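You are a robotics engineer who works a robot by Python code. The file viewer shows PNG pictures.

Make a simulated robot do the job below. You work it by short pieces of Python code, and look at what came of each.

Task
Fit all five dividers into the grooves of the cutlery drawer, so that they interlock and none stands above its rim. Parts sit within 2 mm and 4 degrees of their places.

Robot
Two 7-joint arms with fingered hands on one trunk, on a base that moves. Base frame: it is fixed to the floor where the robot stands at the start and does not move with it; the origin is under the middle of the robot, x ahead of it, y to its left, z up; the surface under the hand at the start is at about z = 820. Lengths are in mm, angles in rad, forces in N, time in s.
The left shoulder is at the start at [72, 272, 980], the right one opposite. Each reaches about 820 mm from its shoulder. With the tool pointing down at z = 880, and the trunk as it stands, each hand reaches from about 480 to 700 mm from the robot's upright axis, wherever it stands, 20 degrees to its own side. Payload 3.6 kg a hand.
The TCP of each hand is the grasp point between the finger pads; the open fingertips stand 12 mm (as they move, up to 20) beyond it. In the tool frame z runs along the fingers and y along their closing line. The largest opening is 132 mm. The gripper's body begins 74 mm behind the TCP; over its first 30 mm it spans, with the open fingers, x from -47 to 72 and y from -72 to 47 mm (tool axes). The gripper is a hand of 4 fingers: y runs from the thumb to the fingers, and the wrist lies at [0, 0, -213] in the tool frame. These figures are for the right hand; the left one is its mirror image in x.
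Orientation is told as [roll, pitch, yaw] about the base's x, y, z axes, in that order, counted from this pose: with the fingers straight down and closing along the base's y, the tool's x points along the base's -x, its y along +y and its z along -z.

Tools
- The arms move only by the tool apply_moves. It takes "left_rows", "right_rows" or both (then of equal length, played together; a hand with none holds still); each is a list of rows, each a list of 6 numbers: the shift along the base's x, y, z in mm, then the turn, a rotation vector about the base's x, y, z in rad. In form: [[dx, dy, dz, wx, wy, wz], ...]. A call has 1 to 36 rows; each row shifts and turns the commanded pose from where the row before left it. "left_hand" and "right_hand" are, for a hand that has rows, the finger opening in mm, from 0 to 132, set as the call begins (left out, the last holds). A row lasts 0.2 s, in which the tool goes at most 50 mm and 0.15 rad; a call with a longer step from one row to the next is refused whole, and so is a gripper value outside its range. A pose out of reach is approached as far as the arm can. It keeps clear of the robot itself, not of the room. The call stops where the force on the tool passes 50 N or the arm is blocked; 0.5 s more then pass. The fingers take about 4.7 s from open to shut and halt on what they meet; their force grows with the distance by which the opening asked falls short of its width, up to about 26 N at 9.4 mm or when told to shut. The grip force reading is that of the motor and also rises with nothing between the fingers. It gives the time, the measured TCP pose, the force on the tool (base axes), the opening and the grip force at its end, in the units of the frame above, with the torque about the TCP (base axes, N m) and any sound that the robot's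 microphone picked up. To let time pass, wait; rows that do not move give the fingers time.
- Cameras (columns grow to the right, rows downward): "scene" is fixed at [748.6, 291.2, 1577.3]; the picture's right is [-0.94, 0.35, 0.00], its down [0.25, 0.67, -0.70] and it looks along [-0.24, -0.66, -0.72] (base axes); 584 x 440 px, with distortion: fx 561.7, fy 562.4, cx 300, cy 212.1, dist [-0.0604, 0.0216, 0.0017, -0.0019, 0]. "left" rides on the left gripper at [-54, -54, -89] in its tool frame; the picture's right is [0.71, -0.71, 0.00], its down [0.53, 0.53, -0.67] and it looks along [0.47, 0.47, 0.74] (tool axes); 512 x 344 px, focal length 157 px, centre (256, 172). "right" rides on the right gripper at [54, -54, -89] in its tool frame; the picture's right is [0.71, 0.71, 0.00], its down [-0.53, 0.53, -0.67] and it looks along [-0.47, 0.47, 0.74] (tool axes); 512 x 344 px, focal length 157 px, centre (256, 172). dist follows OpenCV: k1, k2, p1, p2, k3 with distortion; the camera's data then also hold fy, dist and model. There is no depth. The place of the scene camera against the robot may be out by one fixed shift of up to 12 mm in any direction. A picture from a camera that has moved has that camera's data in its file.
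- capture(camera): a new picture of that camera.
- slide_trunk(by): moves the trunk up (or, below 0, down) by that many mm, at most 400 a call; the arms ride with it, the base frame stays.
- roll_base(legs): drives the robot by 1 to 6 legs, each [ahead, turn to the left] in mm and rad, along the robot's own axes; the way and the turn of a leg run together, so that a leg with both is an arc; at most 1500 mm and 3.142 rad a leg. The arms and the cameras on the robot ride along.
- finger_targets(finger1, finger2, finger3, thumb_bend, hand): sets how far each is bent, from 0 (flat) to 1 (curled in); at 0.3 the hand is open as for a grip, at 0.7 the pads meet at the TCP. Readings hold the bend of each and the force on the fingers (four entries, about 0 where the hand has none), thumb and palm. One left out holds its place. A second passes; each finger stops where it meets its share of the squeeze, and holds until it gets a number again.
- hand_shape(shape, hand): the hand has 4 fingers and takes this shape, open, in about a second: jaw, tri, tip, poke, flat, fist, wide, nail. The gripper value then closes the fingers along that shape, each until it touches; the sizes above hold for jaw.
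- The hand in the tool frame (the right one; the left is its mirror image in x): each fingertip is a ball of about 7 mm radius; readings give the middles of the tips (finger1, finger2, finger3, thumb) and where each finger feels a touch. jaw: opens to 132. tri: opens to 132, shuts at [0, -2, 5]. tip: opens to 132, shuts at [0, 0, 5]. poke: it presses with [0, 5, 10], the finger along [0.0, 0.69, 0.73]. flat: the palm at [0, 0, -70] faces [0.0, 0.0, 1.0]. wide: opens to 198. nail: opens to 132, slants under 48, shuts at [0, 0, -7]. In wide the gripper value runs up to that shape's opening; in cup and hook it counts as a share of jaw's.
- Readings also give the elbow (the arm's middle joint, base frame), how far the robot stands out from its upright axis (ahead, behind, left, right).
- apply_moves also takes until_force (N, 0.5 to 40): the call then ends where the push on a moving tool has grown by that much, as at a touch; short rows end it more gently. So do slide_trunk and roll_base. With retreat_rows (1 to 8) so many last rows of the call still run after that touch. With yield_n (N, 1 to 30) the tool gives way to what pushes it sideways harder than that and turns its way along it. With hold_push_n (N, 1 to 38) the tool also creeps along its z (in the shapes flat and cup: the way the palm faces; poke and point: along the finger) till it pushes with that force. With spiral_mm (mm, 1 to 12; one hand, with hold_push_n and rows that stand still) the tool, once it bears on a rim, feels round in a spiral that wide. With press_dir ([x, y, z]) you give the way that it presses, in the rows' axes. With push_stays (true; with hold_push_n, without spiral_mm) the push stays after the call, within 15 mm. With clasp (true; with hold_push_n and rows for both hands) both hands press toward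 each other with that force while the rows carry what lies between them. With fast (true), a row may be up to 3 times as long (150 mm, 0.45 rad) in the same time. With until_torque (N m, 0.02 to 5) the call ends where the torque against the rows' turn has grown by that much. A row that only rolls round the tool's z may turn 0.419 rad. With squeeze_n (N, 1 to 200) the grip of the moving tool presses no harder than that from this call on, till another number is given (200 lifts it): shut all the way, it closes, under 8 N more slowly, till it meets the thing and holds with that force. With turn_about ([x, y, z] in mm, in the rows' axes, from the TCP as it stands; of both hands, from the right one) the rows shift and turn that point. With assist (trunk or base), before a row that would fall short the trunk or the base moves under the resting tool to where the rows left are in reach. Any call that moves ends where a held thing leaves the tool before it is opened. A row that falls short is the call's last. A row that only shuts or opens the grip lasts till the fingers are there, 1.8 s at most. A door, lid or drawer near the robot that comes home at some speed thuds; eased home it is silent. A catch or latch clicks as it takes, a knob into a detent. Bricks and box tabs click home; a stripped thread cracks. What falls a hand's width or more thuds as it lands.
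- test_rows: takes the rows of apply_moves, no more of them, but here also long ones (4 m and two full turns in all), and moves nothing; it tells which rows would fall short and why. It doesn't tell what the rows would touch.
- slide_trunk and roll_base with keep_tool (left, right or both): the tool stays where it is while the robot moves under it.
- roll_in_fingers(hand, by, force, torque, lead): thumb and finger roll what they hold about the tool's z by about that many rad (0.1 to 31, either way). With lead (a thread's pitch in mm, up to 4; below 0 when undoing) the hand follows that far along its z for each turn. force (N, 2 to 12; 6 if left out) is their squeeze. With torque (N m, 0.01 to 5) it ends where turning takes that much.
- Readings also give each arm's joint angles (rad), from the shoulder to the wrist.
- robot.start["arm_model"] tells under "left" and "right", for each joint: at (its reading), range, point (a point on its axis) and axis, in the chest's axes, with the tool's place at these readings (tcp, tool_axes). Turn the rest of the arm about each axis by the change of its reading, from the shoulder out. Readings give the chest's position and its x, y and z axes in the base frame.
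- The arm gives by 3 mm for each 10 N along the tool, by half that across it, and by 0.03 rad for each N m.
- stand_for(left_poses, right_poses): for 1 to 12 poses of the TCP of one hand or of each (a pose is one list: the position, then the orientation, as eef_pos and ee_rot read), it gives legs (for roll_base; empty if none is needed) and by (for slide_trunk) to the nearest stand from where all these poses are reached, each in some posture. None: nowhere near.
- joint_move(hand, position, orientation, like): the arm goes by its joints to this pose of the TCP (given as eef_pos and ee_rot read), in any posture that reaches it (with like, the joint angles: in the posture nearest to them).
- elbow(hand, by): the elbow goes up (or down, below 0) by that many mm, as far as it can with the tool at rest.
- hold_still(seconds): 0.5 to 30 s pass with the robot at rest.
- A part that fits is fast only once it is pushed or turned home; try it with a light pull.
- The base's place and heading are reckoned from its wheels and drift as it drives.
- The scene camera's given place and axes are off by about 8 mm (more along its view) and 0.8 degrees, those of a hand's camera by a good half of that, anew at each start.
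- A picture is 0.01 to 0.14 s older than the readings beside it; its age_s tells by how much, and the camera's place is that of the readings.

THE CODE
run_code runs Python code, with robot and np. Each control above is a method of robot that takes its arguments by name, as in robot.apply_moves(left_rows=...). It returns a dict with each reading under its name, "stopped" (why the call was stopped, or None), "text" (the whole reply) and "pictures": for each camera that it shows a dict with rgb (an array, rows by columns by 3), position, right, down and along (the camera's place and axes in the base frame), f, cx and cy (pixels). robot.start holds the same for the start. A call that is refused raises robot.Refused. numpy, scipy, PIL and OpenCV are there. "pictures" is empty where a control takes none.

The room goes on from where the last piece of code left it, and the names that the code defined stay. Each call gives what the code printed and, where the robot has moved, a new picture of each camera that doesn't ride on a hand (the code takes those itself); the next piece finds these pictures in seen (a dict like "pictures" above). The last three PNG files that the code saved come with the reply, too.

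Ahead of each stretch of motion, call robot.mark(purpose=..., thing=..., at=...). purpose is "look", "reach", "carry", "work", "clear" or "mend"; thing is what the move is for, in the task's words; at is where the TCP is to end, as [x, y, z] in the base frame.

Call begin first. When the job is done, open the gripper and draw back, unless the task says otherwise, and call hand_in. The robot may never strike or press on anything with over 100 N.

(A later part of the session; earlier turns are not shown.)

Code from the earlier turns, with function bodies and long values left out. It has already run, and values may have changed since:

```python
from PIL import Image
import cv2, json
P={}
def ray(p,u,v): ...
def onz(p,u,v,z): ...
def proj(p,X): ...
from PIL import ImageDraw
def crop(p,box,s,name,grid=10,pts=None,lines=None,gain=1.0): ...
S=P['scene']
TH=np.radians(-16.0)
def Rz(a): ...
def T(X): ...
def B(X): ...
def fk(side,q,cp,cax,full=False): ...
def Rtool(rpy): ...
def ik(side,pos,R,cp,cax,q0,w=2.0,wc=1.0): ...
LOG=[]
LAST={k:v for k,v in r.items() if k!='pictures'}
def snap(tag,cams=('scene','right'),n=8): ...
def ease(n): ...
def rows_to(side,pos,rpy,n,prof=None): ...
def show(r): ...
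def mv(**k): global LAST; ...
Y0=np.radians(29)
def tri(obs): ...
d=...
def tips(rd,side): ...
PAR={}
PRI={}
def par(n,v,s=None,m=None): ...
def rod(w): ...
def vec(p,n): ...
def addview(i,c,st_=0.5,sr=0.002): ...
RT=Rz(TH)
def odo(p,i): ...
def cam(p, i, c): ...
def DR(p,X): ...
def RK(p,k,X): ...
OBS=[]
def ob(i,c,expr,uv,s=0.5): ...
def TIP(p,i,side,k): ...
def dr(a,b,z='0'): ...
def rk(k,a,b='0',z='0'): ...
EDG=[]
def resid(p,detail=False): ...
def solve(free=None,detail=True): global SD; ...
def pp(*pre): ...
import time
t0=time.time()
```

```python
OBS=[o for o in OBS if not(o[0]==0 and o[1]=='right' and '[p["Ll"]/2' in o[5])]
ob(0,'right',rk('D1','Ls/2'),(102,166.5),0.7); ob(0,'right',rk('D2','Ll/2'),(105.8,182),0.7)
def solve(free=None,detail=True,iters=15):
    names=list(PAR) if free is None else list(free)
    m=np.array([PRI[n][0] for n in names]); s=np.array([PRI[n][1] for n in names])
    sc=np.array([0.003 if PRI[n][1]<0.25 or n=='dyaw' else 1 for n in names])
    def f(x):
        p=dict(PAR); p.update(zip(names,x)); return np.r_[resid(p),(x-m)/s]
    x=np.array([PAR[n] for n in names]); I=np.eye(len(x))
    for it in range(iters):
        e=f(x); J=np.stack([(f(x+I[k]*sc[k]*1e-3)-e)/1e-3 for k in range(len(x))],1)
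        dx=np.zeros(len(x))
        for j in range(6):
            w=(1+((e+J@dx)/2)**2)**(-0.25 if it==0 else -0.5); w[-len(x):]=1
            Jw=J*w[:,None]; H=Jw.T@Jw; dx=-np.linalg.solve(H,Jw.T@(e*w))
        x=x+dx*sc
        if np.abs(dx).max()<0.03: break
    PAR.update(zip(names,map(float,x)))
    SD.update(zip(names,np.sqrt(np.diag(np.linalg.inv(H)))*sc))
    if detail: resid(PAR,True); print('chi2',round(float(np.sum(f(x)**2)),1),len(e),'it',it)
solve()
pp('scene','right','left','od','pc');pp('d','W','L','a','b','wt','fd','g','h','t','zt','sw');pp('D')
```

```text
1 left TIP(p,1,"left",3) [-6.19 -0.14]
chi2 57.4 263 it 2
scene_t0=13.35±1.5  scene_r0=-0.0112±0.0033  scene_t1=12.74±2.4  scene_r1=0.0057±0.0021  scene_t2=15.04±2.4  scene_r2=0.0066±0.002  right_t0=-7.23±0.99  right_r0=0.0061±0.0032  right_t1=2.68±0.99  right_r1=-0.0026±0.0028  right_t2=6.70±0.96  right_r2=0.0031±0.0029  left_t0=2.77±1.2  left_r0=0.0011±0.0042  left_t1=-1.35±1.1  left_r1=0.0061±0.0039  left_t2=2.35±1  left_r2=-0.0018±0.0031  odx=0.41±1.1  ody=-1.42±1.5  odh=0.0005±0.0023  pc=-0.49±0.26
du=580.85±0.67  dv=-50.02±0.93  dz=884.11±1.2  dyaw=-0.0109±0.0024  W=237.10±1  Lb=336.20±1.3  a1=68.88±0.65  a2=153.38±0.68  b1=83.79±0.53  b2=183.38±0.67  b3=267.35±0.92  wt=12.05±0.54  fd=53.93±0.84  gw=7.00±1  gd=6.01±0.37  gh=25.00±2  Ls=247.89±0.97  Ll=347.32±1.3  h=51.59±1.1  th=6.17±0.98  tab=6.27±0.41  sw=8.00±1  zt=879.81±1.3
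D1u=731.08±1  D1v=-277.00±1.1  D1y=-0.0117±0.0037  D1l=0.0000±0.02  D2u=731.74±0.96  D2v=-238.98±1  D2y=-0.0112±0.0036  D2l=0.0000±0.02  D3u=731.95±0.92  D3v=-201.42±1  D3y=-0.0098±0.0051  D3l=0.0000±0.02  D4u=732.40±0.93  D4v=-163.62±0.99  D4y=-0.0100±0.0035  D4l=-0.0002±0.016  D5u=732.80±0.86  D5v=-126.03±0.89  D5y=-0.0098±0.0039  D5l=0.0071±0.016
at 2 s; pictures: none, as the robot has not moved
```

```python
lr=rows_to('left',[640,300,1060],[0,0,0.5],18); rr=rows_to('right',B([741,-239,918]),[0,0,Y0-0.011],18)
t=robot.test_rows(left_rows=lr,right_rows=rr)['text']; print(t)
if t.startswith('every row'):
    robot.mark(purpose='reach',thing='long divider with its slots up',at=[float(x) for x in B([741,-239,918])])
    r=mv(left_rows=lr,right_rows=rr,right_hand=34)
    print(r['text'])
    d=snap('preD2'); i=len(LOG)-1
    crop(d['right'],(0,0,512,344),3,'a.png',grid=20)
    crop(d['scene'],(90,60,330,280),5,'b.png',grid=20,pts=proj(cam(PAR,i,'scene'),T(tips(LAST,'right'))))
```

```text
every row is in reach
left fingertips at the last pose, as now bent (base frame): [[703.0, 335.0, 1057.0], [604.0, 364.0, 1057.0], [575.0, 265.0, 1057.0], [674.0, 236.0, 1057.0]]
right fingertips at the last pose, as now bent (base frame): [[582.0, -468.0, 914.0], [611.0, -371.0, 914.0], [709.0, -400.0, 915.0], [680.0, -498.0, 914.0]]
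t 6.8 stop None | T [ 739.42 -239.36  918.7 ] rot [-0.001, 0.001, 0.492] F(T) [-0.01 -0.32 -0.3 ] M(T) [ 0.01 -0.01 -0.01] w 34.3 g 0.0 ff [0.1, 0.0, 0.0, 0.1, 0.1, 0.0]
["left joints allow a turn about the tool's z of: [2.793, -3.491]", "right joints allow a turn about the tool's z of: [4.538, -1.396]"]
time_s: 6.8
left_eef_pos: [639.6, 300.7, 1061.8]
left_ee_rot: [-0.001, 0.005, 0.495]
left_wrist_force: [0.4, -0.3, -1.3]
left_wrist_torque: [-0.02, 0.0, 0.02]
left_width: 131.8
left_gripper_force: 0.1
left_shape: jaw
left_bend: [0.3, 0.3, 0.3, 0.3]
left_finger forces: [0.0, 0.0, 0.0, 0.0, 0.0, 0.1]
left_fingertips: [[-72.6, -0.4, 4.6], [0.3, 72.7, 4.5], [72.8, -0.8, 4.7], [-0.6, -72.8, 4.6]]
left_joint angles: [2.351, 1.356, -1.496, 1.614, -0.946, 1.951, -0.229]
left_elbow: [446.9, 481.9, 1155.3]
right_eef_pos: [644.8, -433.9, 918.7]
right_ee_rot: [-0.001, 0.001, 0.492]
right_wrist_force: [-0.1, -0.3, -0.3]
right_wrist_torque: [0.01, -0.01, -0.01]
right_width: 34.3
right_gripper_force: 0.0
right_shape: jaw
right_bend: [0.6, 0.6, 0.6, 0.6]
right_finger forces: [0.1, 0.0, 0.0, 0.1, 0.1, 0.0]
right_fingertips: [[23.9, 0.0, 4.9], [-0.4, 24.4, 5.3], [-23.6, 0.5, 5.3], [-0.3, -23.7, 4.9]]
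right_joint angles: [2.353, 1.695, -1.96, 1.813, 1.993, -1.634, -1.569]
right_elbow: [380.7, -545.3, 1103.9]
left joints allow a turn about the tool's z of: [2.793, -3.491]
right joints allow a turn about the tool's z of: [4.538, -1.396]
trunk travel left (down, up): [-228.0, 447.0]
robot x, y, heading: [219.4, -2.5, -0.002]
stands out: [521.0, 257.0, 553.0, 622.0]
chest position: [255.0, -1.8, 948.9]
chest axes: [[0.9873, 0.0004, -0.159], [-0.0005, 1.0, 0.0], [0.159, 0.0001, 0.9873]]
at 7 s; pictures: scene, a.png, b.png
```

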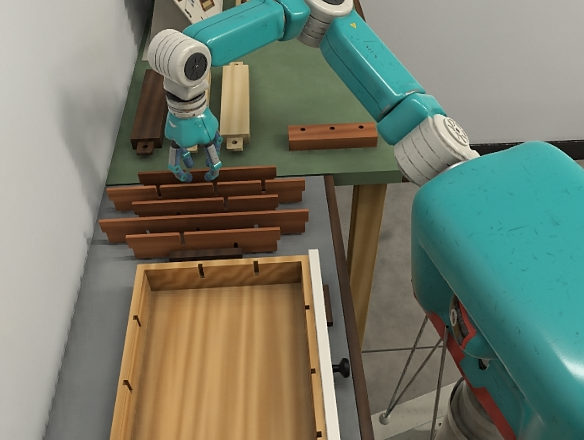

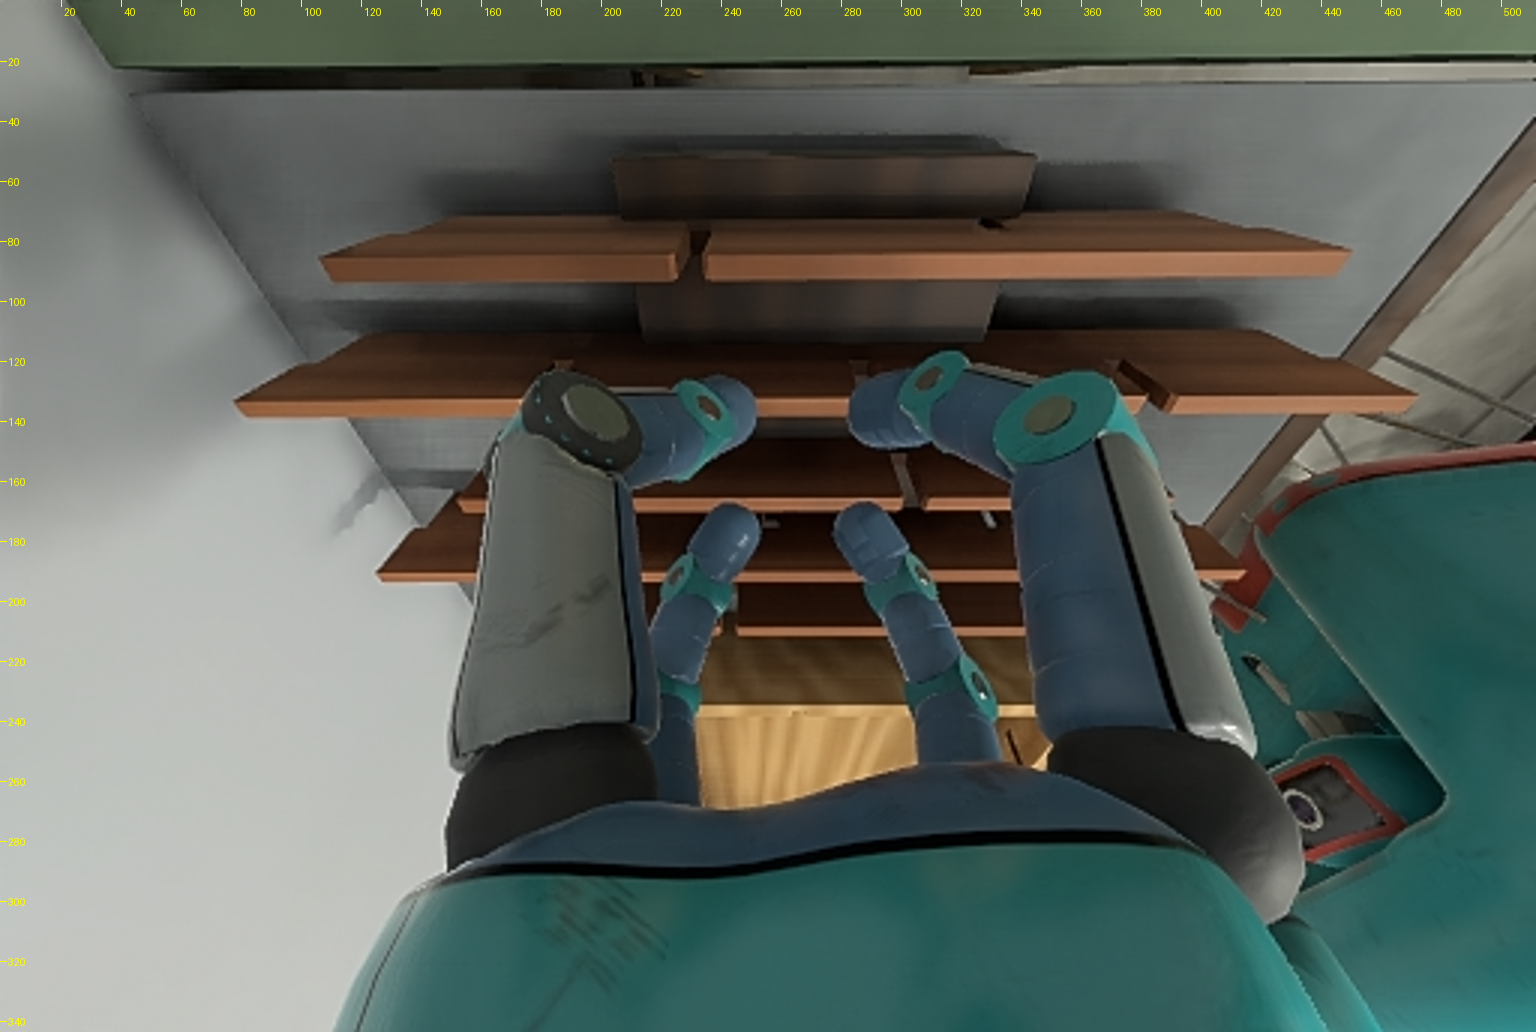

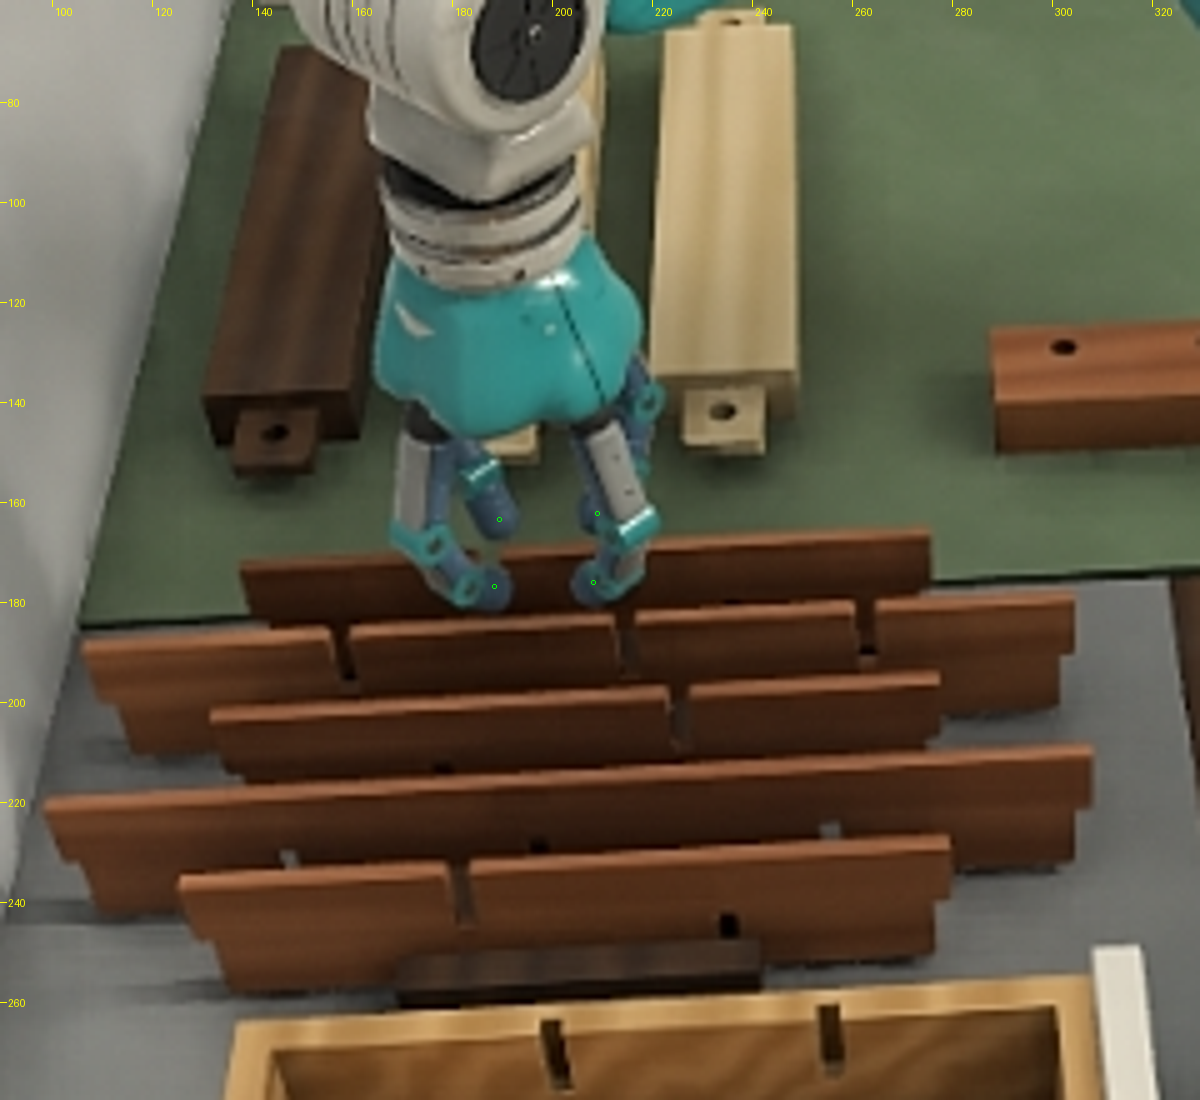

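```python
from scipy.ndimage import map_coordinates
par('hu',24,2); par('hs',25,2); par('sw',7.5,1)
def slots(p,k):
    if k in('D1','D5'): return [p['a2']-p['W']/2],[p['a1']-p['W']/2]
    if k=='D3': return [p['W']/2-p['a2']],[p['W']/2-p['a1']]
    if k=='D2': return sorted(p['Lb']/2-p[b] for b in('b1','b2','b3')),[]
    return [],sorted(p[b]-p['Lb']/2 for b in('b1','b2','b3'))
def dlen(p,k): return p['Ll'] if k in('D2','D4') else p['Ls']
def div_edges(p,k):
    L=dlen(p,k)/2; up,dn=slots(p,k); s=p['sw']/2; h=p['h']; t=p['th']/2
    poly=[(-L,0)]
    for x in up: poly+=[(x-s,0),(x-s,-p['hs']),(x+s,-p['hs']),(x+s,0)]
    poly+=[(L,0),(L,-p['hu']),(L-p['tab'],-p['hu']),(L-p['tab'],-h)]
    for x in dn[::-1]: poly+=[(x+s,-h),(x+s,-h+p['hs']),(x-s,-h+p['hs']),(x-s,-h)]
    poly+=[(-L+p['tab'],-h),(-L+p['tab'],-p['hu']),(-L,-p['hu'])]
    E=[]
    for a,b in zip(poly,poly[1:]+poly[:1]):
        E+=[[(a[0],t,a[1]),(b[0],t,b[1])],[(a[0],-t,a[1]),(b[0],-t,b[1])],[(a[0],-t,a[1]),(a[0],t,a[1])]]
    return np.array(E)
def div_boxes(p,k):
    L=dlen(p,k)/2; up,dn=slots(p,k); s=p['sw']/2; h=p['h']; t=p['th']/2
    bx=[(-L,-L+p['tab']+1,-p['hu'],0),(L-p['tab']-1,L,-p['hu'],0)]
    x0=-L+p['tab']
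    for x in sorted(up+dn):
        bx.append((x0,x-s,-h,0)); bx.append((x-s-1,x+s+1,-h,-p['hs']) if x in up else (x-s-1,x+s+1,-h+p['hs'],0)); x0=x+s
    bx.append((x0,L-p['tab'],-h,0))
    return [((a,-t,c),(b,t,e)) for a,b,c,e in bx]
def dr_edges(p):
    W,Lb,wt,g,gd,gh,fd=p['W'],p['Lb'],p['wt'],p['gw']/2,p['gd'],p['gh'],p['fd']; E=[]
    for (o,dv,nv,ln,gs) in [((0,0),(1,0),(0,-1),W,('a1','a2')),((0,Lb),(1,0),(0,1),W,('a1','a2')),((0,0),(0,1),(-1,0),Lb,('b1','b2','b3')),((W,0),(0,1),(1,0),Lb,('b1','b2','b3'))]:
        f=lambda s,n,z:(o[0]+dv[0]*s+nv[0]*n,o[1]+dv[1]*s+nv[1]*n,z)
        s0=0
        for n in gs:
            s=p[n]
            E+=[[f(s0,0,0),f(s-g,0,0)],[f(s-g,0,0),f(s-g,gd,0)],[f(s-g,gd,0),f(s+g,gd,0)],[f(s+g,gd,0),f(s+g,0,0)],[f(s-g,0,0),f(s-g,0,-gh)],[f(s+g,0,0),f(s+g,0,-gh)]]; s0=s+g
        E+=[[f(s0,0,0),f(ln,0,0)]]
        if nv!=(-1,0): E+=[[f(-wt,wt,0),f(ln+wt,wt,0)]]
    return np.array(E)
def dr_boxes(p):
    W,Lb,wt,g,gd,gh,fd=p['W'],p['Lb'],p['wt'],p['gw']/2,p['gd'],p['gh'],p['fd']; bx=[]
    for (o,dv,nv,ln,gs) in [((0,0),(1,0),(0,-1),W,('a1','a2')),((0,Lb),(1,0),(0,1),W,('a1','a2')),((0,0),(0,1),(-1,0),Lb,('b1','b2','b3')),((W,0),(0,1),(1,0),Lb,('b1','b2','b3'))]:
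        f=lambda s,n,z:np.array((o[0]+dv[0]*s+nv[0]*n,o[1]+dv[1]*s+nv[1]*n,z))
        def add(a,b): bx.append((np.minimum(a,b),np.maximum(a,b)))
        add(f(-wt,gd,0),f(ln+wt,wt,-fd-6)); add(f(-wt,0,-gh),f(ln+wt,wt,-fd-6)); s0=-wt
        for n in gs: add(f(s0,0,0),f(p[n]-g,wt,-fd)); s0=p[n]+g
        add(f(s0,0,0),f(ln+wt,wt,-fd))
    bx.append((np.array([-wt-14,-wt-10,-fd-6]),np.array([-wt,Lb+wt+10,1])))
    return bx
# poses: POSE[(i,k)] -> fn(p) giving (R,t) in the table frame
def pose_rack(k): return lambda p:(Rz(p[k+'y'])@rod([p[k+'l'],0,0]),np.array([p[k+'u'],p[k+'v'],p['zt']]))
def pose_dr(p): return Rz(p['dyaw']),np.array([p['du'],p['dv'],p['dz']])
STATE={k:pose_rack(k) for k in('D1','D2','D3','D4','D5')}; STATE['dr']=pose_dr
for e in LOG: e['state']=dict(STATE)
def edges_of(p,k): return dr_edges(p) if k=='dr' else div_edges(p,k)
def visible(p,state,o,X):
    vis=np.ones(len(X),bool)
    for k,ps in state.items():
        R,t=ps(p); ol=(o-t)@R; D=(X-t)@R-ol; D[np.abs(D)<1e-9]=1e-9
        for lo,hi in (dr_boxes(p) if k=='dr' else div_boxes(p,k)):
            a=(np.array(lo)+.03-ol)/D; b=(np.array(hi)-.03-ol)/D
            t0=np.minimum(a,b).max(1); t1=np.maximum(a,b).min(1)
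            vis&=~((t0<t1)&(t0<1)&(t1>0))
    return vis
def samples(p,i,c,step=0.7):
    C=cam(p,i,c); state=LOG[i]['state']; H,Wd=LOG[i][c]['rgb'].shape[:2]; out=[]
    for kk,(k,ps) in enumerate(state.items()):
        R,t=ps(p); E=edges_of(p,k)@R.T+t
        for j,(a,b) in enumerate(E):
            ln=np.linalg.norm(b-a); n=max(3,int(ln/step)); s=(np.arange(n)+.5)/n
            X=a+s[:,None]*(b-a); dep=(X-C['position'])@C['along']
            uv=proj(C,X); tg=proj(C,X+(b-a)/ln*0.1)-uv; sc=np.linalg.norm(tg,axis=1)*10; tg/=np.linalg.norm(tg,axis=1)[:,None]+1e-12
            ok=(dep>20)&(uv[:,0]>3)&(uv[:,0]<Wd-4)&(uv[:,1]>3)&(uv[:,1]<H-4)
            if c=='scene': ok&=np.linalg.norm(X-C['position'],axis=1)<1.3*dep
            out.append(np.c_[np.full(n,kk),np.full(n,j),s,X,uv,tg,np.minimum(s,1-s)*ln*sc,np.full(n,ln)][ok])
    A=np.concatenate(out); return A[visible(p,state,C['position'],A[:,3:6])],list(state)
def overlay(i,c,box,s,name,gain=1.0,grid=10,p=None):
    A,_=samples(p or PAR,i,c,step=1.5 if c=='scene' else 1.0)
    crop(LOG[i][c],box,s,name,grid=grid,gain=gain); im=Image.open(name); dd=ImageDraw.Draw(im)
    for kk,(u,v) in zip(A[:,0],A[:,6:8]):
        x,y=(u-box[0]+.5)*s,(v-box[1]+.5)*s; dd.rectangle([x-.5,y-.5,x+.5,y+.5],fill=(0,255,0) if _[int(kk)]!='dr' else (0,80,255))
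    im.save(name)
from scipy.spatial import cKDTree
def measure(i,c,rng=2.0,keys=None,sig=0.35,thr=6,masks=()):
    global EDG
    A,ks=samples(PAR,i,c); img=LOG[i][c].get('rgbf',LOG[i][c]['rgb']).astype(float)
    tree=cKDTree(A[:,6:8]); eid=A[:,0]*1000+A[:,1]; sel=[]; last=None
    for n,a in enumerate(A):
        if keys and ks[int(a[0])] not in keys: continue
        if a[10]<1.3: continue
        if any(m[0]<=a[6]<=m[2] and m[1]<=a[7]<=m[3] for m in masks): continue
        gap=2.0 if a[11]<35 else 7.0
        if last is not None and eid[last]==eid[n] and np.linalg.norm(a[6:8]-A[last,6:8])<gap: continue
        sel.append(n); last=n
    EDG=[E for E in EDG if not(E['i']==i and E['c']==c and (not keys or E['name'] in keys))]
    if not sel: return
    Q=A[sel]; nr=np.c_[-Q[:,9],Q[:,8]]; off=np.arange(-rng-2,rng+2.01,0.25)
    pts=Q[:,None,None,6:8]+off[None,:,None,None]*nr[:,None,None,:]+np.array([-.6,0,.6])[None,None,:,None]*Q[:,None,None,8:10]
    prof=np.stack([map_coordinates(img[...,ch],[pts[...,1],pts[...,0]],order=3,mode='nearest').mean(2) for ch in range(3)],-1)
    G=np.zeros(prof.shape[:2]); G[:,2:-2]=np.linalg.norm(prof[:,4:]-prof[:,:-4],axis=2)
    res={}
    for m,n in enumerate(sel):
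        lo,hi=-rng,rng; bad=False
        for o in tree.query_ball_point(Q[m,6:8],2*rng+1.5):
            if eid[o]==eid[n]: continue
            dd=A[o,6:8]-Q[m,6:8]
            if abs(dd@Q[m,8:10])>1.0: continue
            dn=dd@nr[m]
            if abs(dn)<2.0: bad=True;break
            if dn>0: hi=min(hi,dn/2)
            else: lo=max(lo,dn/2)
        if bad: continue
        g=G[m]; idx=[j for j in range(3,len(off)-3) if lo<=off[j]<=hi and g[j]>=g[j-1] and g[j]>g[j+1] and g[j]>thr]
        if not idx: continue
        j=max(idx,key=lambda j:g[j]); x=off[j]+0.25*0.5*(g[j-1]-g[j+1])/(g[j-1]-2*g[j]+g[j+1])
        c1,c2=prof[m,max(j-6,0)],prof[m,min(j+6,len(off)-1)]
        if max(c1[2]-c1[0],c2[2]-c2[0])>14: continue
        if max((c1[0]+3)/(c1[2]+3),(c2[0]+3)/(c2[2]+3))<1.45: continue
        res.setdefault(ks[int(Q[m,0])],[]).append(np.r_[Q[m,1],Q[m,2],Q[m,6:8]+x*nr[m],nr[m],sig*np.sqrt(1+(15/g[j])**2)])
    for k,v in res.items():
        v=np.array(v); ps=LOG[i]['state'][k]
        def fn(p,k=k,j=v[:,0].astype(int),s=v[:,1:2],ps=ps):
            E=edges_of(p,k)[j]; R,t=ps(p); return (E[:,0]*(1-s)+E[:,1]*s)@R.T+t
        EDG.append(dict(i=i,c=c,name=k,fn=fn,uv=v[:,2:4],n=v[:,4:6],s=v[:,6],j=v[:,0].astype(int)))
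addview(2,'right')
overlay(2,'right',(60,50,490,250),3,'a.png',grid=20)
crop(LOG[2]['right'],(70,60,250,150),8,'b.png',gain=1.3)
crop(LOG[2]['right'],(300,60,480,150),8,'c.png',gain=1.3)
```

```text
at 7 s; pictures: a.png, b.png, c.png
```

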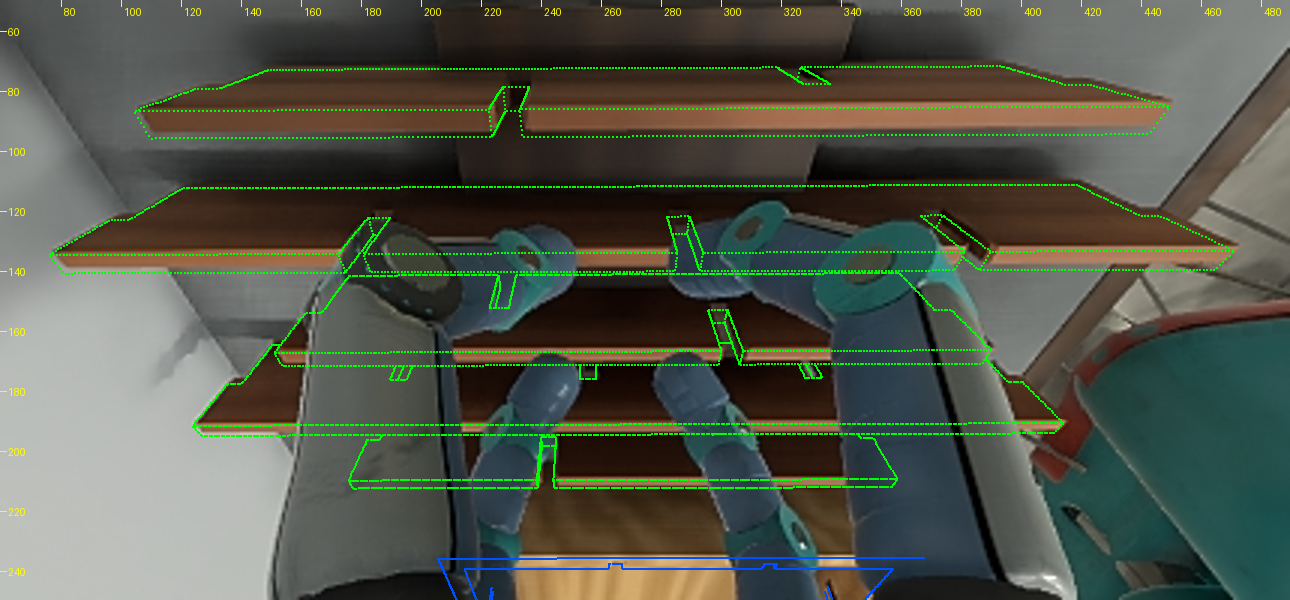

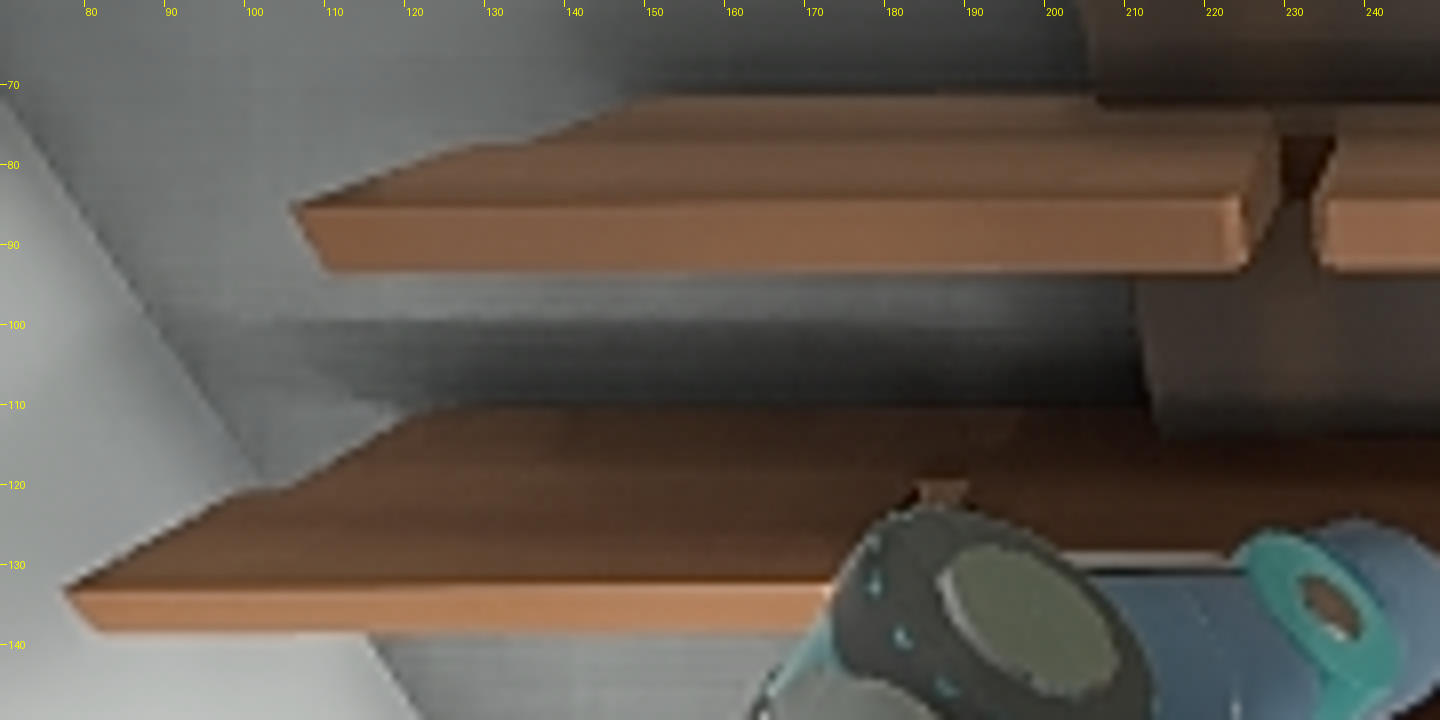

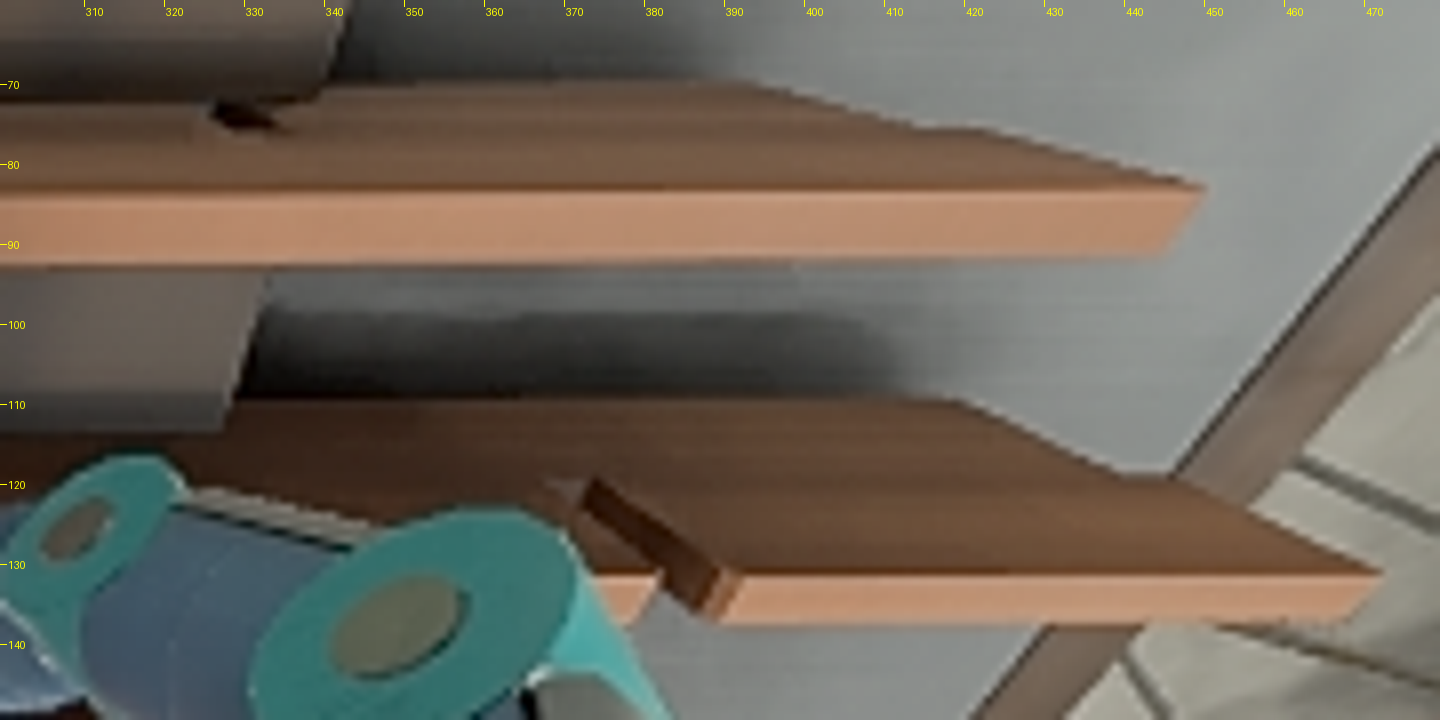

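```python
for k,uv in [(3,(240,136)),(0,(294.5,136)),(2,(243,176.5)),(1,(287.5,176))]: ob(2,'right',f'TIP(p,2,"right",{k})',uv,1.0)
for k,uv in [(2,(188,177)),(1,(207.8,176.3)),(3,(189.5,163))]: ob(2,'scene',f'TIP(p,2,"right",{k})',uv,0.6)
OBS=[o if o[5].startswith('TIP') else (o[0],o[1],o[2],o[3],max(o[4],0.8),o[5]) for o in OBS]
MR_OPEN=[(122,58,190,270),(190,170,225,270),(308,193,338,270),(352,55,440,270),(90,250,440,344)]
ML_OPEN=[(108,72,175,270),(330,72,390,270)]
M2=[(150,120,254,165),(148,160,235,260),(220,165,255,205),(280,114,388,165),(276,165,312,210),(300,190,420,260),(334,160,400,200),(90,250,440,344)]
for rng in (2.5,1.5,1.0):
    measure(0,'scene',rng,masks=[(166,246,244,259)]); measure(1,'right',rng,masks=MR_OPEN); measure(1,'left',rng,masks=ML_OPEN); measure(0,'left',rng,masks=ML_OPEN); measure(0,'right',rng,masks=MR_OPEN); measure(2,'right',rng,masks=M2+[(203,60,345,80),(208,96,335,116)])
    t0=time.time(); solve(detail=rng==1.0); print(time.time()-t0)
pp('scene','right','left','od','pc');pp('d','W','L','a','b','wt','fd','g','h','t','zt','sw');pp('D');pp('v2')
overlay(0,'scene',(90,155,330,330),6,'a.png')
overlay(2,'right',(60,50,490,250),3,'b.png',grid=20)
overlay(1,'left',(60,0,400,170),4,'c.png',grid=20)
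```

```text
1.2702250480651855
1.6987686157226562
1 left TIP(p,1,"left",3) [-7.23  0.34]
edge 0 scene D1 49 rms 0.19
edge 0 scene D2 78 rms 0.27
edge 0 scene D3 46 rms 0.25
edge 0 scene D4 86 rms 0.28
edge 0 scene D5 73 rms 0.37
edge 0 scene dr 157 rms 0.17
edge 1 right D1 26 rms 0.31
edge 1 right D2 19 rms 0.14
edge 1 right D3 36 rms 0.14
edge 1 right D4 53 rms 0.34
edge 1 right D5 41 rms 0.45
edge 1 right dr 53 rms 0.22
edge 1 left D4 24 rms 0.21
edge 1 left dr 85 rms 0.19
edge 0 left dr 25 rms 0.08
edge 0 right D1 6 rms 0.29
edge 0 right D2 19 rms 0.23
edge 0 right D3 7 rms 0.23
edge 0 right D4 14 rms 0.18
edge 0 right D5 4 rms 0.23
edge 0 right dr 12 rms 0.48
edge 2 right D1 154 rms 0.20
edge 2 right D2 112 rms 0.26
edge 2 right D3 10 rms 0.08
edge 2 right D4 38 rms 0.21
edge 2 right D5 16 rms 0.30
edge 2 right dr 17 rms 0.23
chi2 623.2 1545 it 3
1.7313594818115234
scene_t0=13.79±1  scene_r0=-0.0108±0.0013  scene_t1=12.93±0.95  scene_r1=0.0054±0.0012  scene_t2=14.78±1.4  scene_r2=0.0074±0.0012  right_t0=-7.31±0.54  right_r0=0.0093±0.0016  right_t1=3.81±0.52  right_r1=-0.0038±0.0017  right_t2=6.74±0.56  right_r2=0.0040±0.0017  left_t0=3.60±0.8  left_r0=0.0032±0.0026  left_t1=-1.40±0.76  left_r1=0.0035±0.0021  left_t2=2.41±0.75  left_r2=-0.0042±0.002  odx=-0.41±0.76  ody=-1.35±0.99  odh=0.0004±0.0016  pc=-0.55±0.18
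du=580.04±0.35  dv=-50.53±0.4  dz=883.83±0.45  dyaw=-0.0125±0.0015  W=238.56±0.44  Lb=337.69±0.62  a1=69.34±0.2  a2=153.76±0.29  b1=84.45±0.22  b2=183.99±0.33  b3=268.32±0.46  wt=11.71±0.098  fd=54.94±1.1  gw=6.79±0.16  gd=5.61±0.14  gh=25.00±2  Ls=247.77±0.45  Ll=347.09±0.56  h=53.79±0.23  th=5.75±0.04  tab=5.59±0.11  sw=6.88±0.16  zt=879.97±0.43  hu=26.15±0.24  hs=27.56±0.35
D1u=731.06±0.36  D1v=-276.87±0.39  D1y=-0.0116±0.0016  D1l=-0.0001±0.0018  D2u=731.20±0.35  D2v=-239.16±0.36  D2y=-0.0123±0.0016  D2l=0.0027±0.0023  D3u=731.87±0.43  D3v=-201.43±0.35  D3y=-0.0121±0.002  D3l=0.0037±0.0048  D4u=732.17±0.32  D4v=-163.62±0.34  D4y=-0.0121±0.0017  D4l=0.0055±0.0035  D5u=732.62±0.34  D5v=-126.03±0.35  D5y=-0.0124±0.0019  D5l=0.0272±0.005
v2right_t0=0.43±0.41  v2right_r0=0.0007±0.0014  v2right_t1=0.45±0.39  v2right_r1=-0.0015±0.0014  v2right_t2=0.17±0.4  v2right_r2=-0.0012±0.0013
at 7 s; pictures: a.png, b.png, c.png
```

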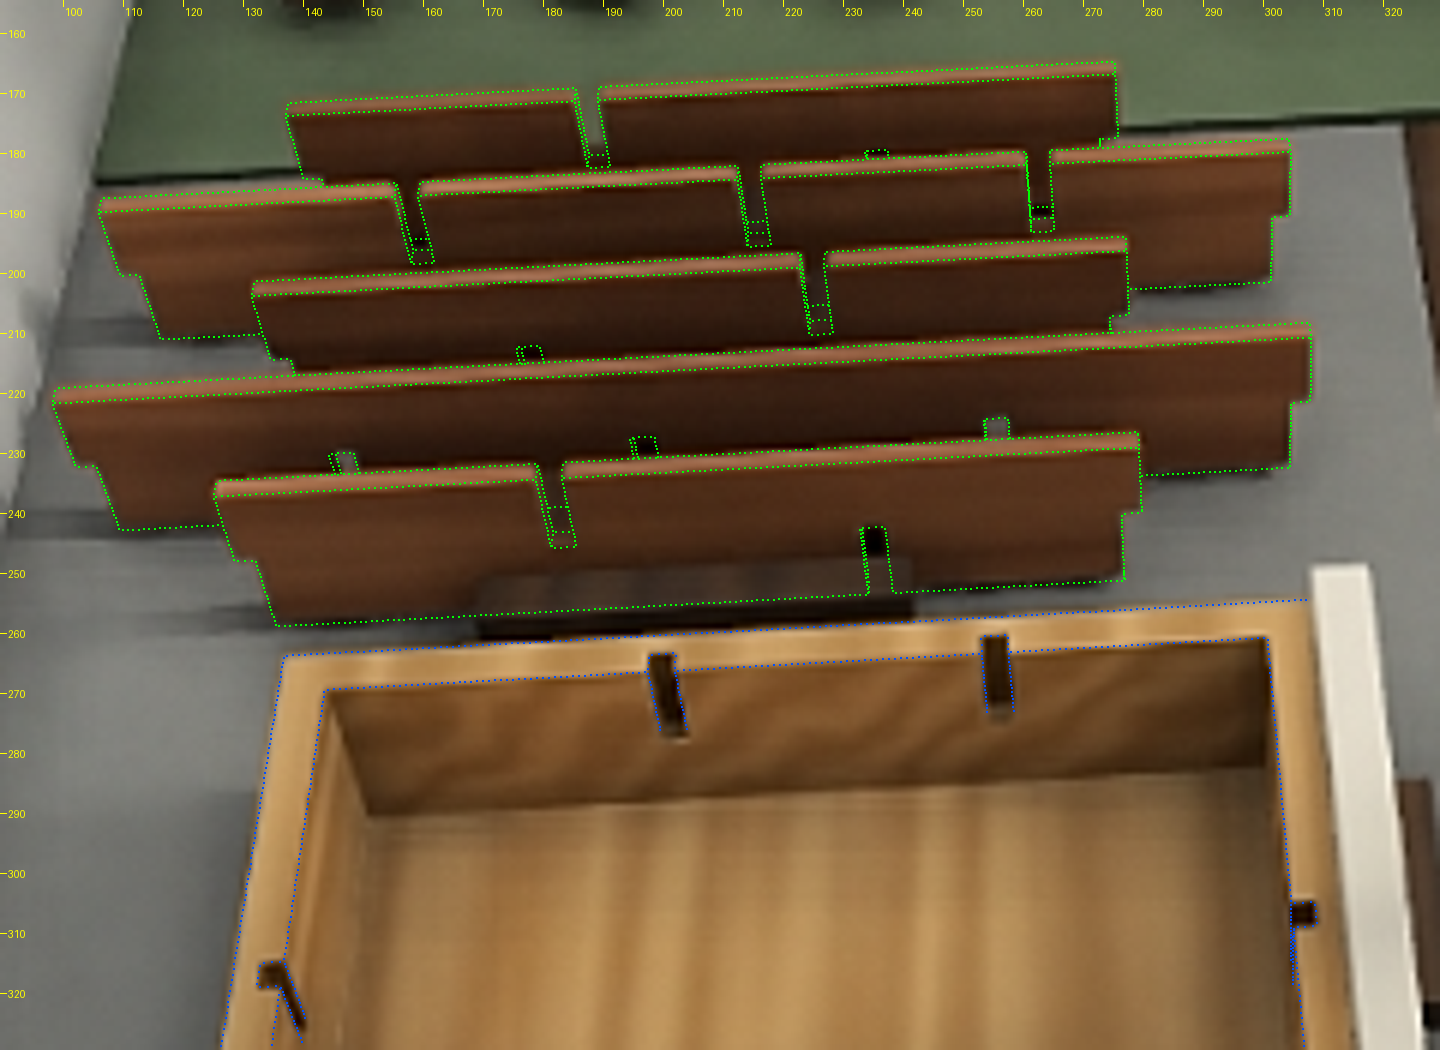

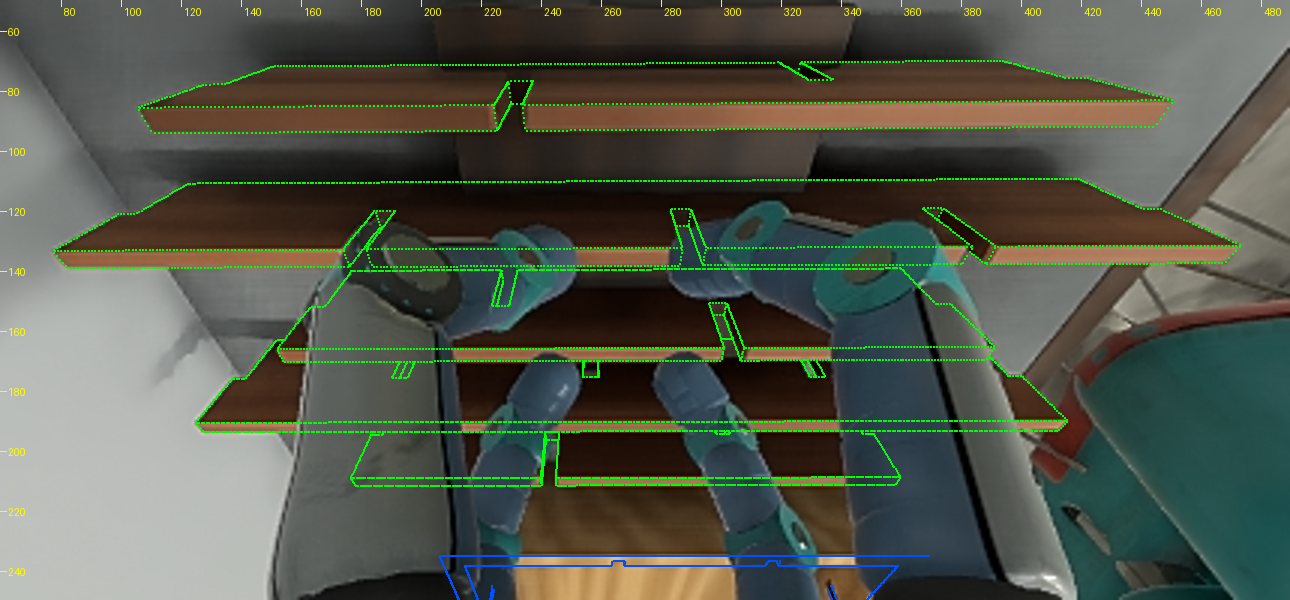

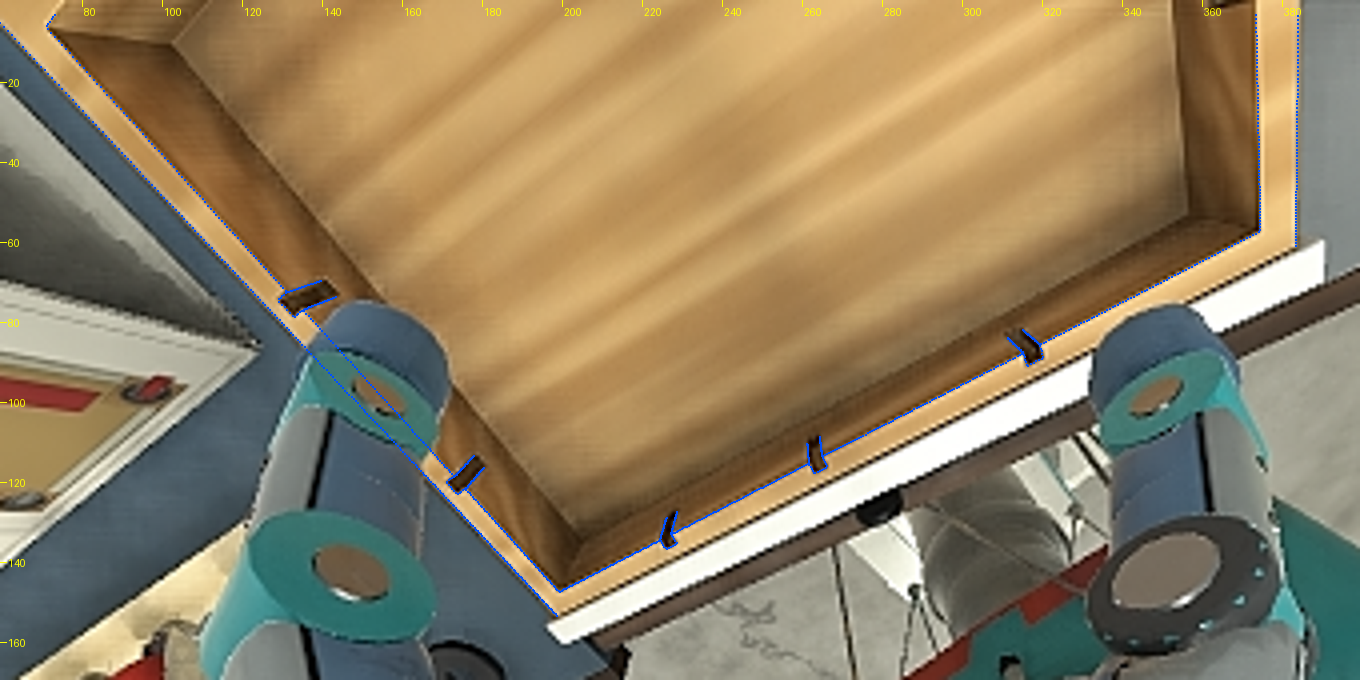

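```python
tgt=B([736.5,-239.3,869])
robot.mark(purpose='reach',thing='long divider with its slots up',at=[float(x) for x in tgt])
r=mv(right_rows=rows_to('right',tgt,[0,0,Y0-0.012],7),right_hand=26)
print(r['right_fingertips'])
if r['stopped'] is None and np.linalg.norm(r['right_wrist_force'])<3 and max(r['right_finger forces'])<1:
    r=mv(right_rows=[[0]*6],right_hand=0)
    print(r['right_fingertips'])
d=snap('gripD2'); i=len(LOG)-1; d['state']=dict(STATE); addview(i,'right')
overlay(i,'right',(0,50,512,300),3,'a.png',grid=20)
```

```text
t 8.5 stop None | T [ 737.03 -239.73  870.3 ] rot [-0.002, 0.001, 0.495] F(T) [-0.27  0.23  0.1 ] M(T) [ 0.    0.03 -0.02] w 26.3 g 0.0 ff [0.0, 0.0, 0.1, 0.0, 0.0, 0.0]
["right joints allow a turn about the tool's z of: [4.538, -1.396]"]
[[19.6, 0.8, 5.3], [0.0, 20.2, 3.9], [-20.2, -0.4, 4.6], [-0.8, -19.2, 4.4]]
t 10.0 stop None | T [ 737.06 -239.83  870.1 ] rot [-0.002, 0.001, 0.495] F(T) [ 0.28 -0.96 -0.3 ] M(T) [-0.04  0.06  0.01] w 9.9 g 25.8 ff [28.1, 26.5, 25.3, 0.0, 24.1, 0.0]
["right joints allow a turn about the tool's z of: [4.538, -1.396]"]
[[9.9, 0.1, 5.3], [-0.8, 8.6, 4.8], [-9.5, -0.5, 4.3], [-0.4, -8.9, 4.4]]
at 10 s; pictures: scene, a.png
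```

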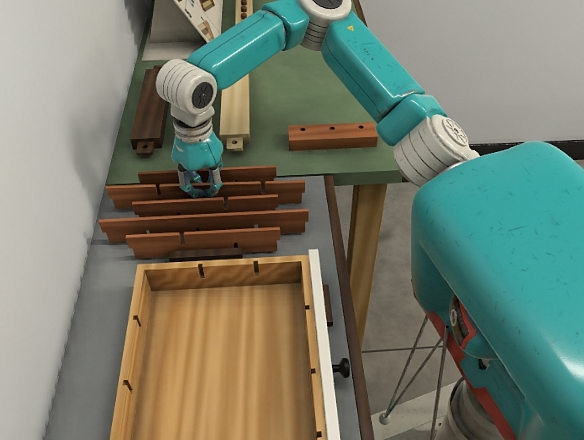

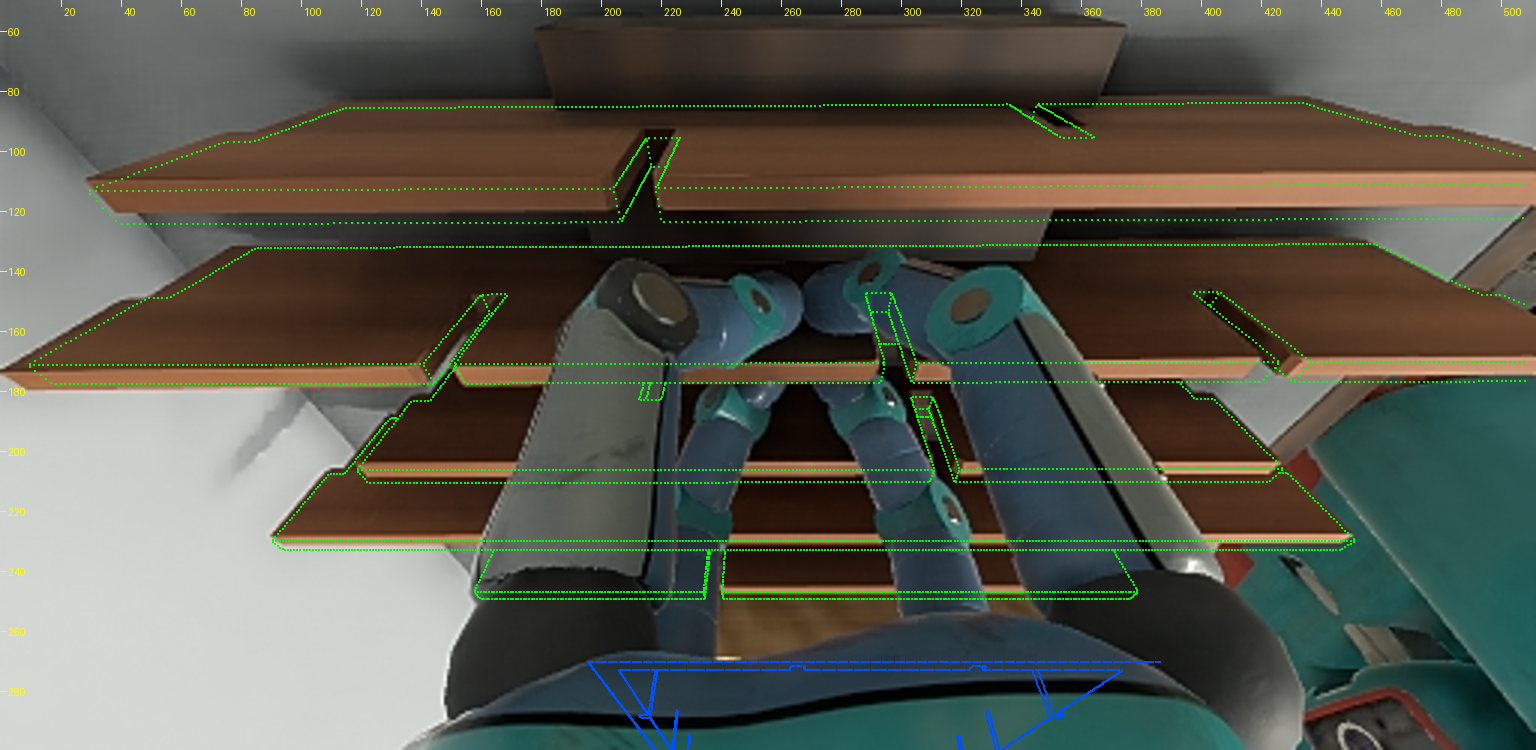

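```python
def tool(i):
    rd=LOG[i]['r'] if isinstance(i,int) else i
    return RT.T@Rtool(rd['right_ee_rot']),T(rd['right_eef_pos'])
def free_pose(i,k,R,t,st_=5,sr=0.05):
    n=f'P{i}{k}'
    for j in range(3): par(f'{n}_t{j}',0,st_); par(f'{n}_r{j}',0,sr)
    R=R.copy();t=t.copy()
    LOG[i]['state'][k]=lambda p:(R@rod(vec(p,n+'_r')),t+R@vec(p,n+'_t'))
def local(i): return [n for n in PAR if n.startswith((f'P{i}D',f'v{i}r'))]
def solve_local(i,detail=False):
    global EDG,OBS
    E,O=EDG,OBS
    try:
        EDG=[e for e in E if e['i']==i]; OBS=[o for o in O if o[0]==i]; solve(local(i),detail)
    finally: EDG,OBS=E,O
MG=[(196,132,344,168),(180,160,230,200),(160,200,228,245),(222,176,264,260),(268,176,330,260),(312,160,380,200),(325,200,412,245),(90,238,440,344)]
def hand_mask(i):
    R,t=tool(i); C=cam(PAR,i,'scene'); m=[]
    for z,rad in [(0,24),(-25,45),(-60,55),(-100,62),(-150,55),(-213,62)]:
        X=t+R@[0,0,z]; u,v=proj(C,X)[0]; s=C['f']/((X-C['position'])@C['along'])*rad
        m.append((u-s,v-s,u+s,v+s*(0.6 if z>-70 else 1)))
    return m
def fit(i,rngs=(4,2.5,1.5,1.0),mr=None,detail=True):
    for rng in rngs:
        measure(i,'right',rng,masks=MG if mr is None else mr); measure(i,'scene',min(rng,2.5),masks=hand_mask(i)+[(166,246,244,259)],keys=[k for k in LOG[i]['state'] if f'P{i}{k}_t0' in PAR] or ['none'])
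        solve_local(i,detail and rng==rngs[-1])
free_pose(3,'D2',*STATE['D2'](PAR))
PAR['v3right_t1']=1.7
for j in range(3): PRI[f'v3right_t{j}']=(0,1.0)
fit(3); pp('P3','v3')
overlay(3,'right',(0,50,512,300),3,'a.png',grid=20)
overlay(3,'scene',(90,155,330,270),6,'b.png')
for i in (1,2,3):
    R,t=tool(i); q=LOG[i]['right']; print((T(q['position'])-t)@R, (T(q['along'])@R).round(4).tolist(), (T(q['right'])@R).round(4).tolist())
```

```text
edge 3 right D1 248 rms 0.27
edge 3 right D2 228 rms 0.30
edge 3 right D3 39 rms 0.22
edge 3 right D4 45 rms 0.20
edge 3 scene D2 70 rms 0.25
chi2 290.5 642 it 2
v3right_t0=-0.33±0.064  v3right_r0=0.0001±0.00049  v3right_t1=1.61±0.049  v3right_r1=-0.0003±0.00036  v3right_t2=1.30±0.048  v3right_r2=-0.0012±0.00017  P3D2_t0=0.0692±0.072  P3D2_r0=-0.0261±0.0013  P3D2_t1=1.34±0.036  P3D2_r1=-0.0201±0.00047  P3D2_t2=1.22±0.055  P3D2_r2=-0.0081±0.00027
[ 53.98 -53.9  -88.79] [-0.4717, 0.4731, 0.7441] [0.708, 0.7062, -0.0002]
[ 54.22 -53.45 -89.59] [-0.4723, 0.4726, 0.7441] [0.7087, 0.7056, 0.0015]
[ 54.12 -53.74 -88.44] [-0.474, 0.4725, 0.743] [0.707, 0.7073, 0.0011]
at 10 s; pictures: a.png, b.png
```

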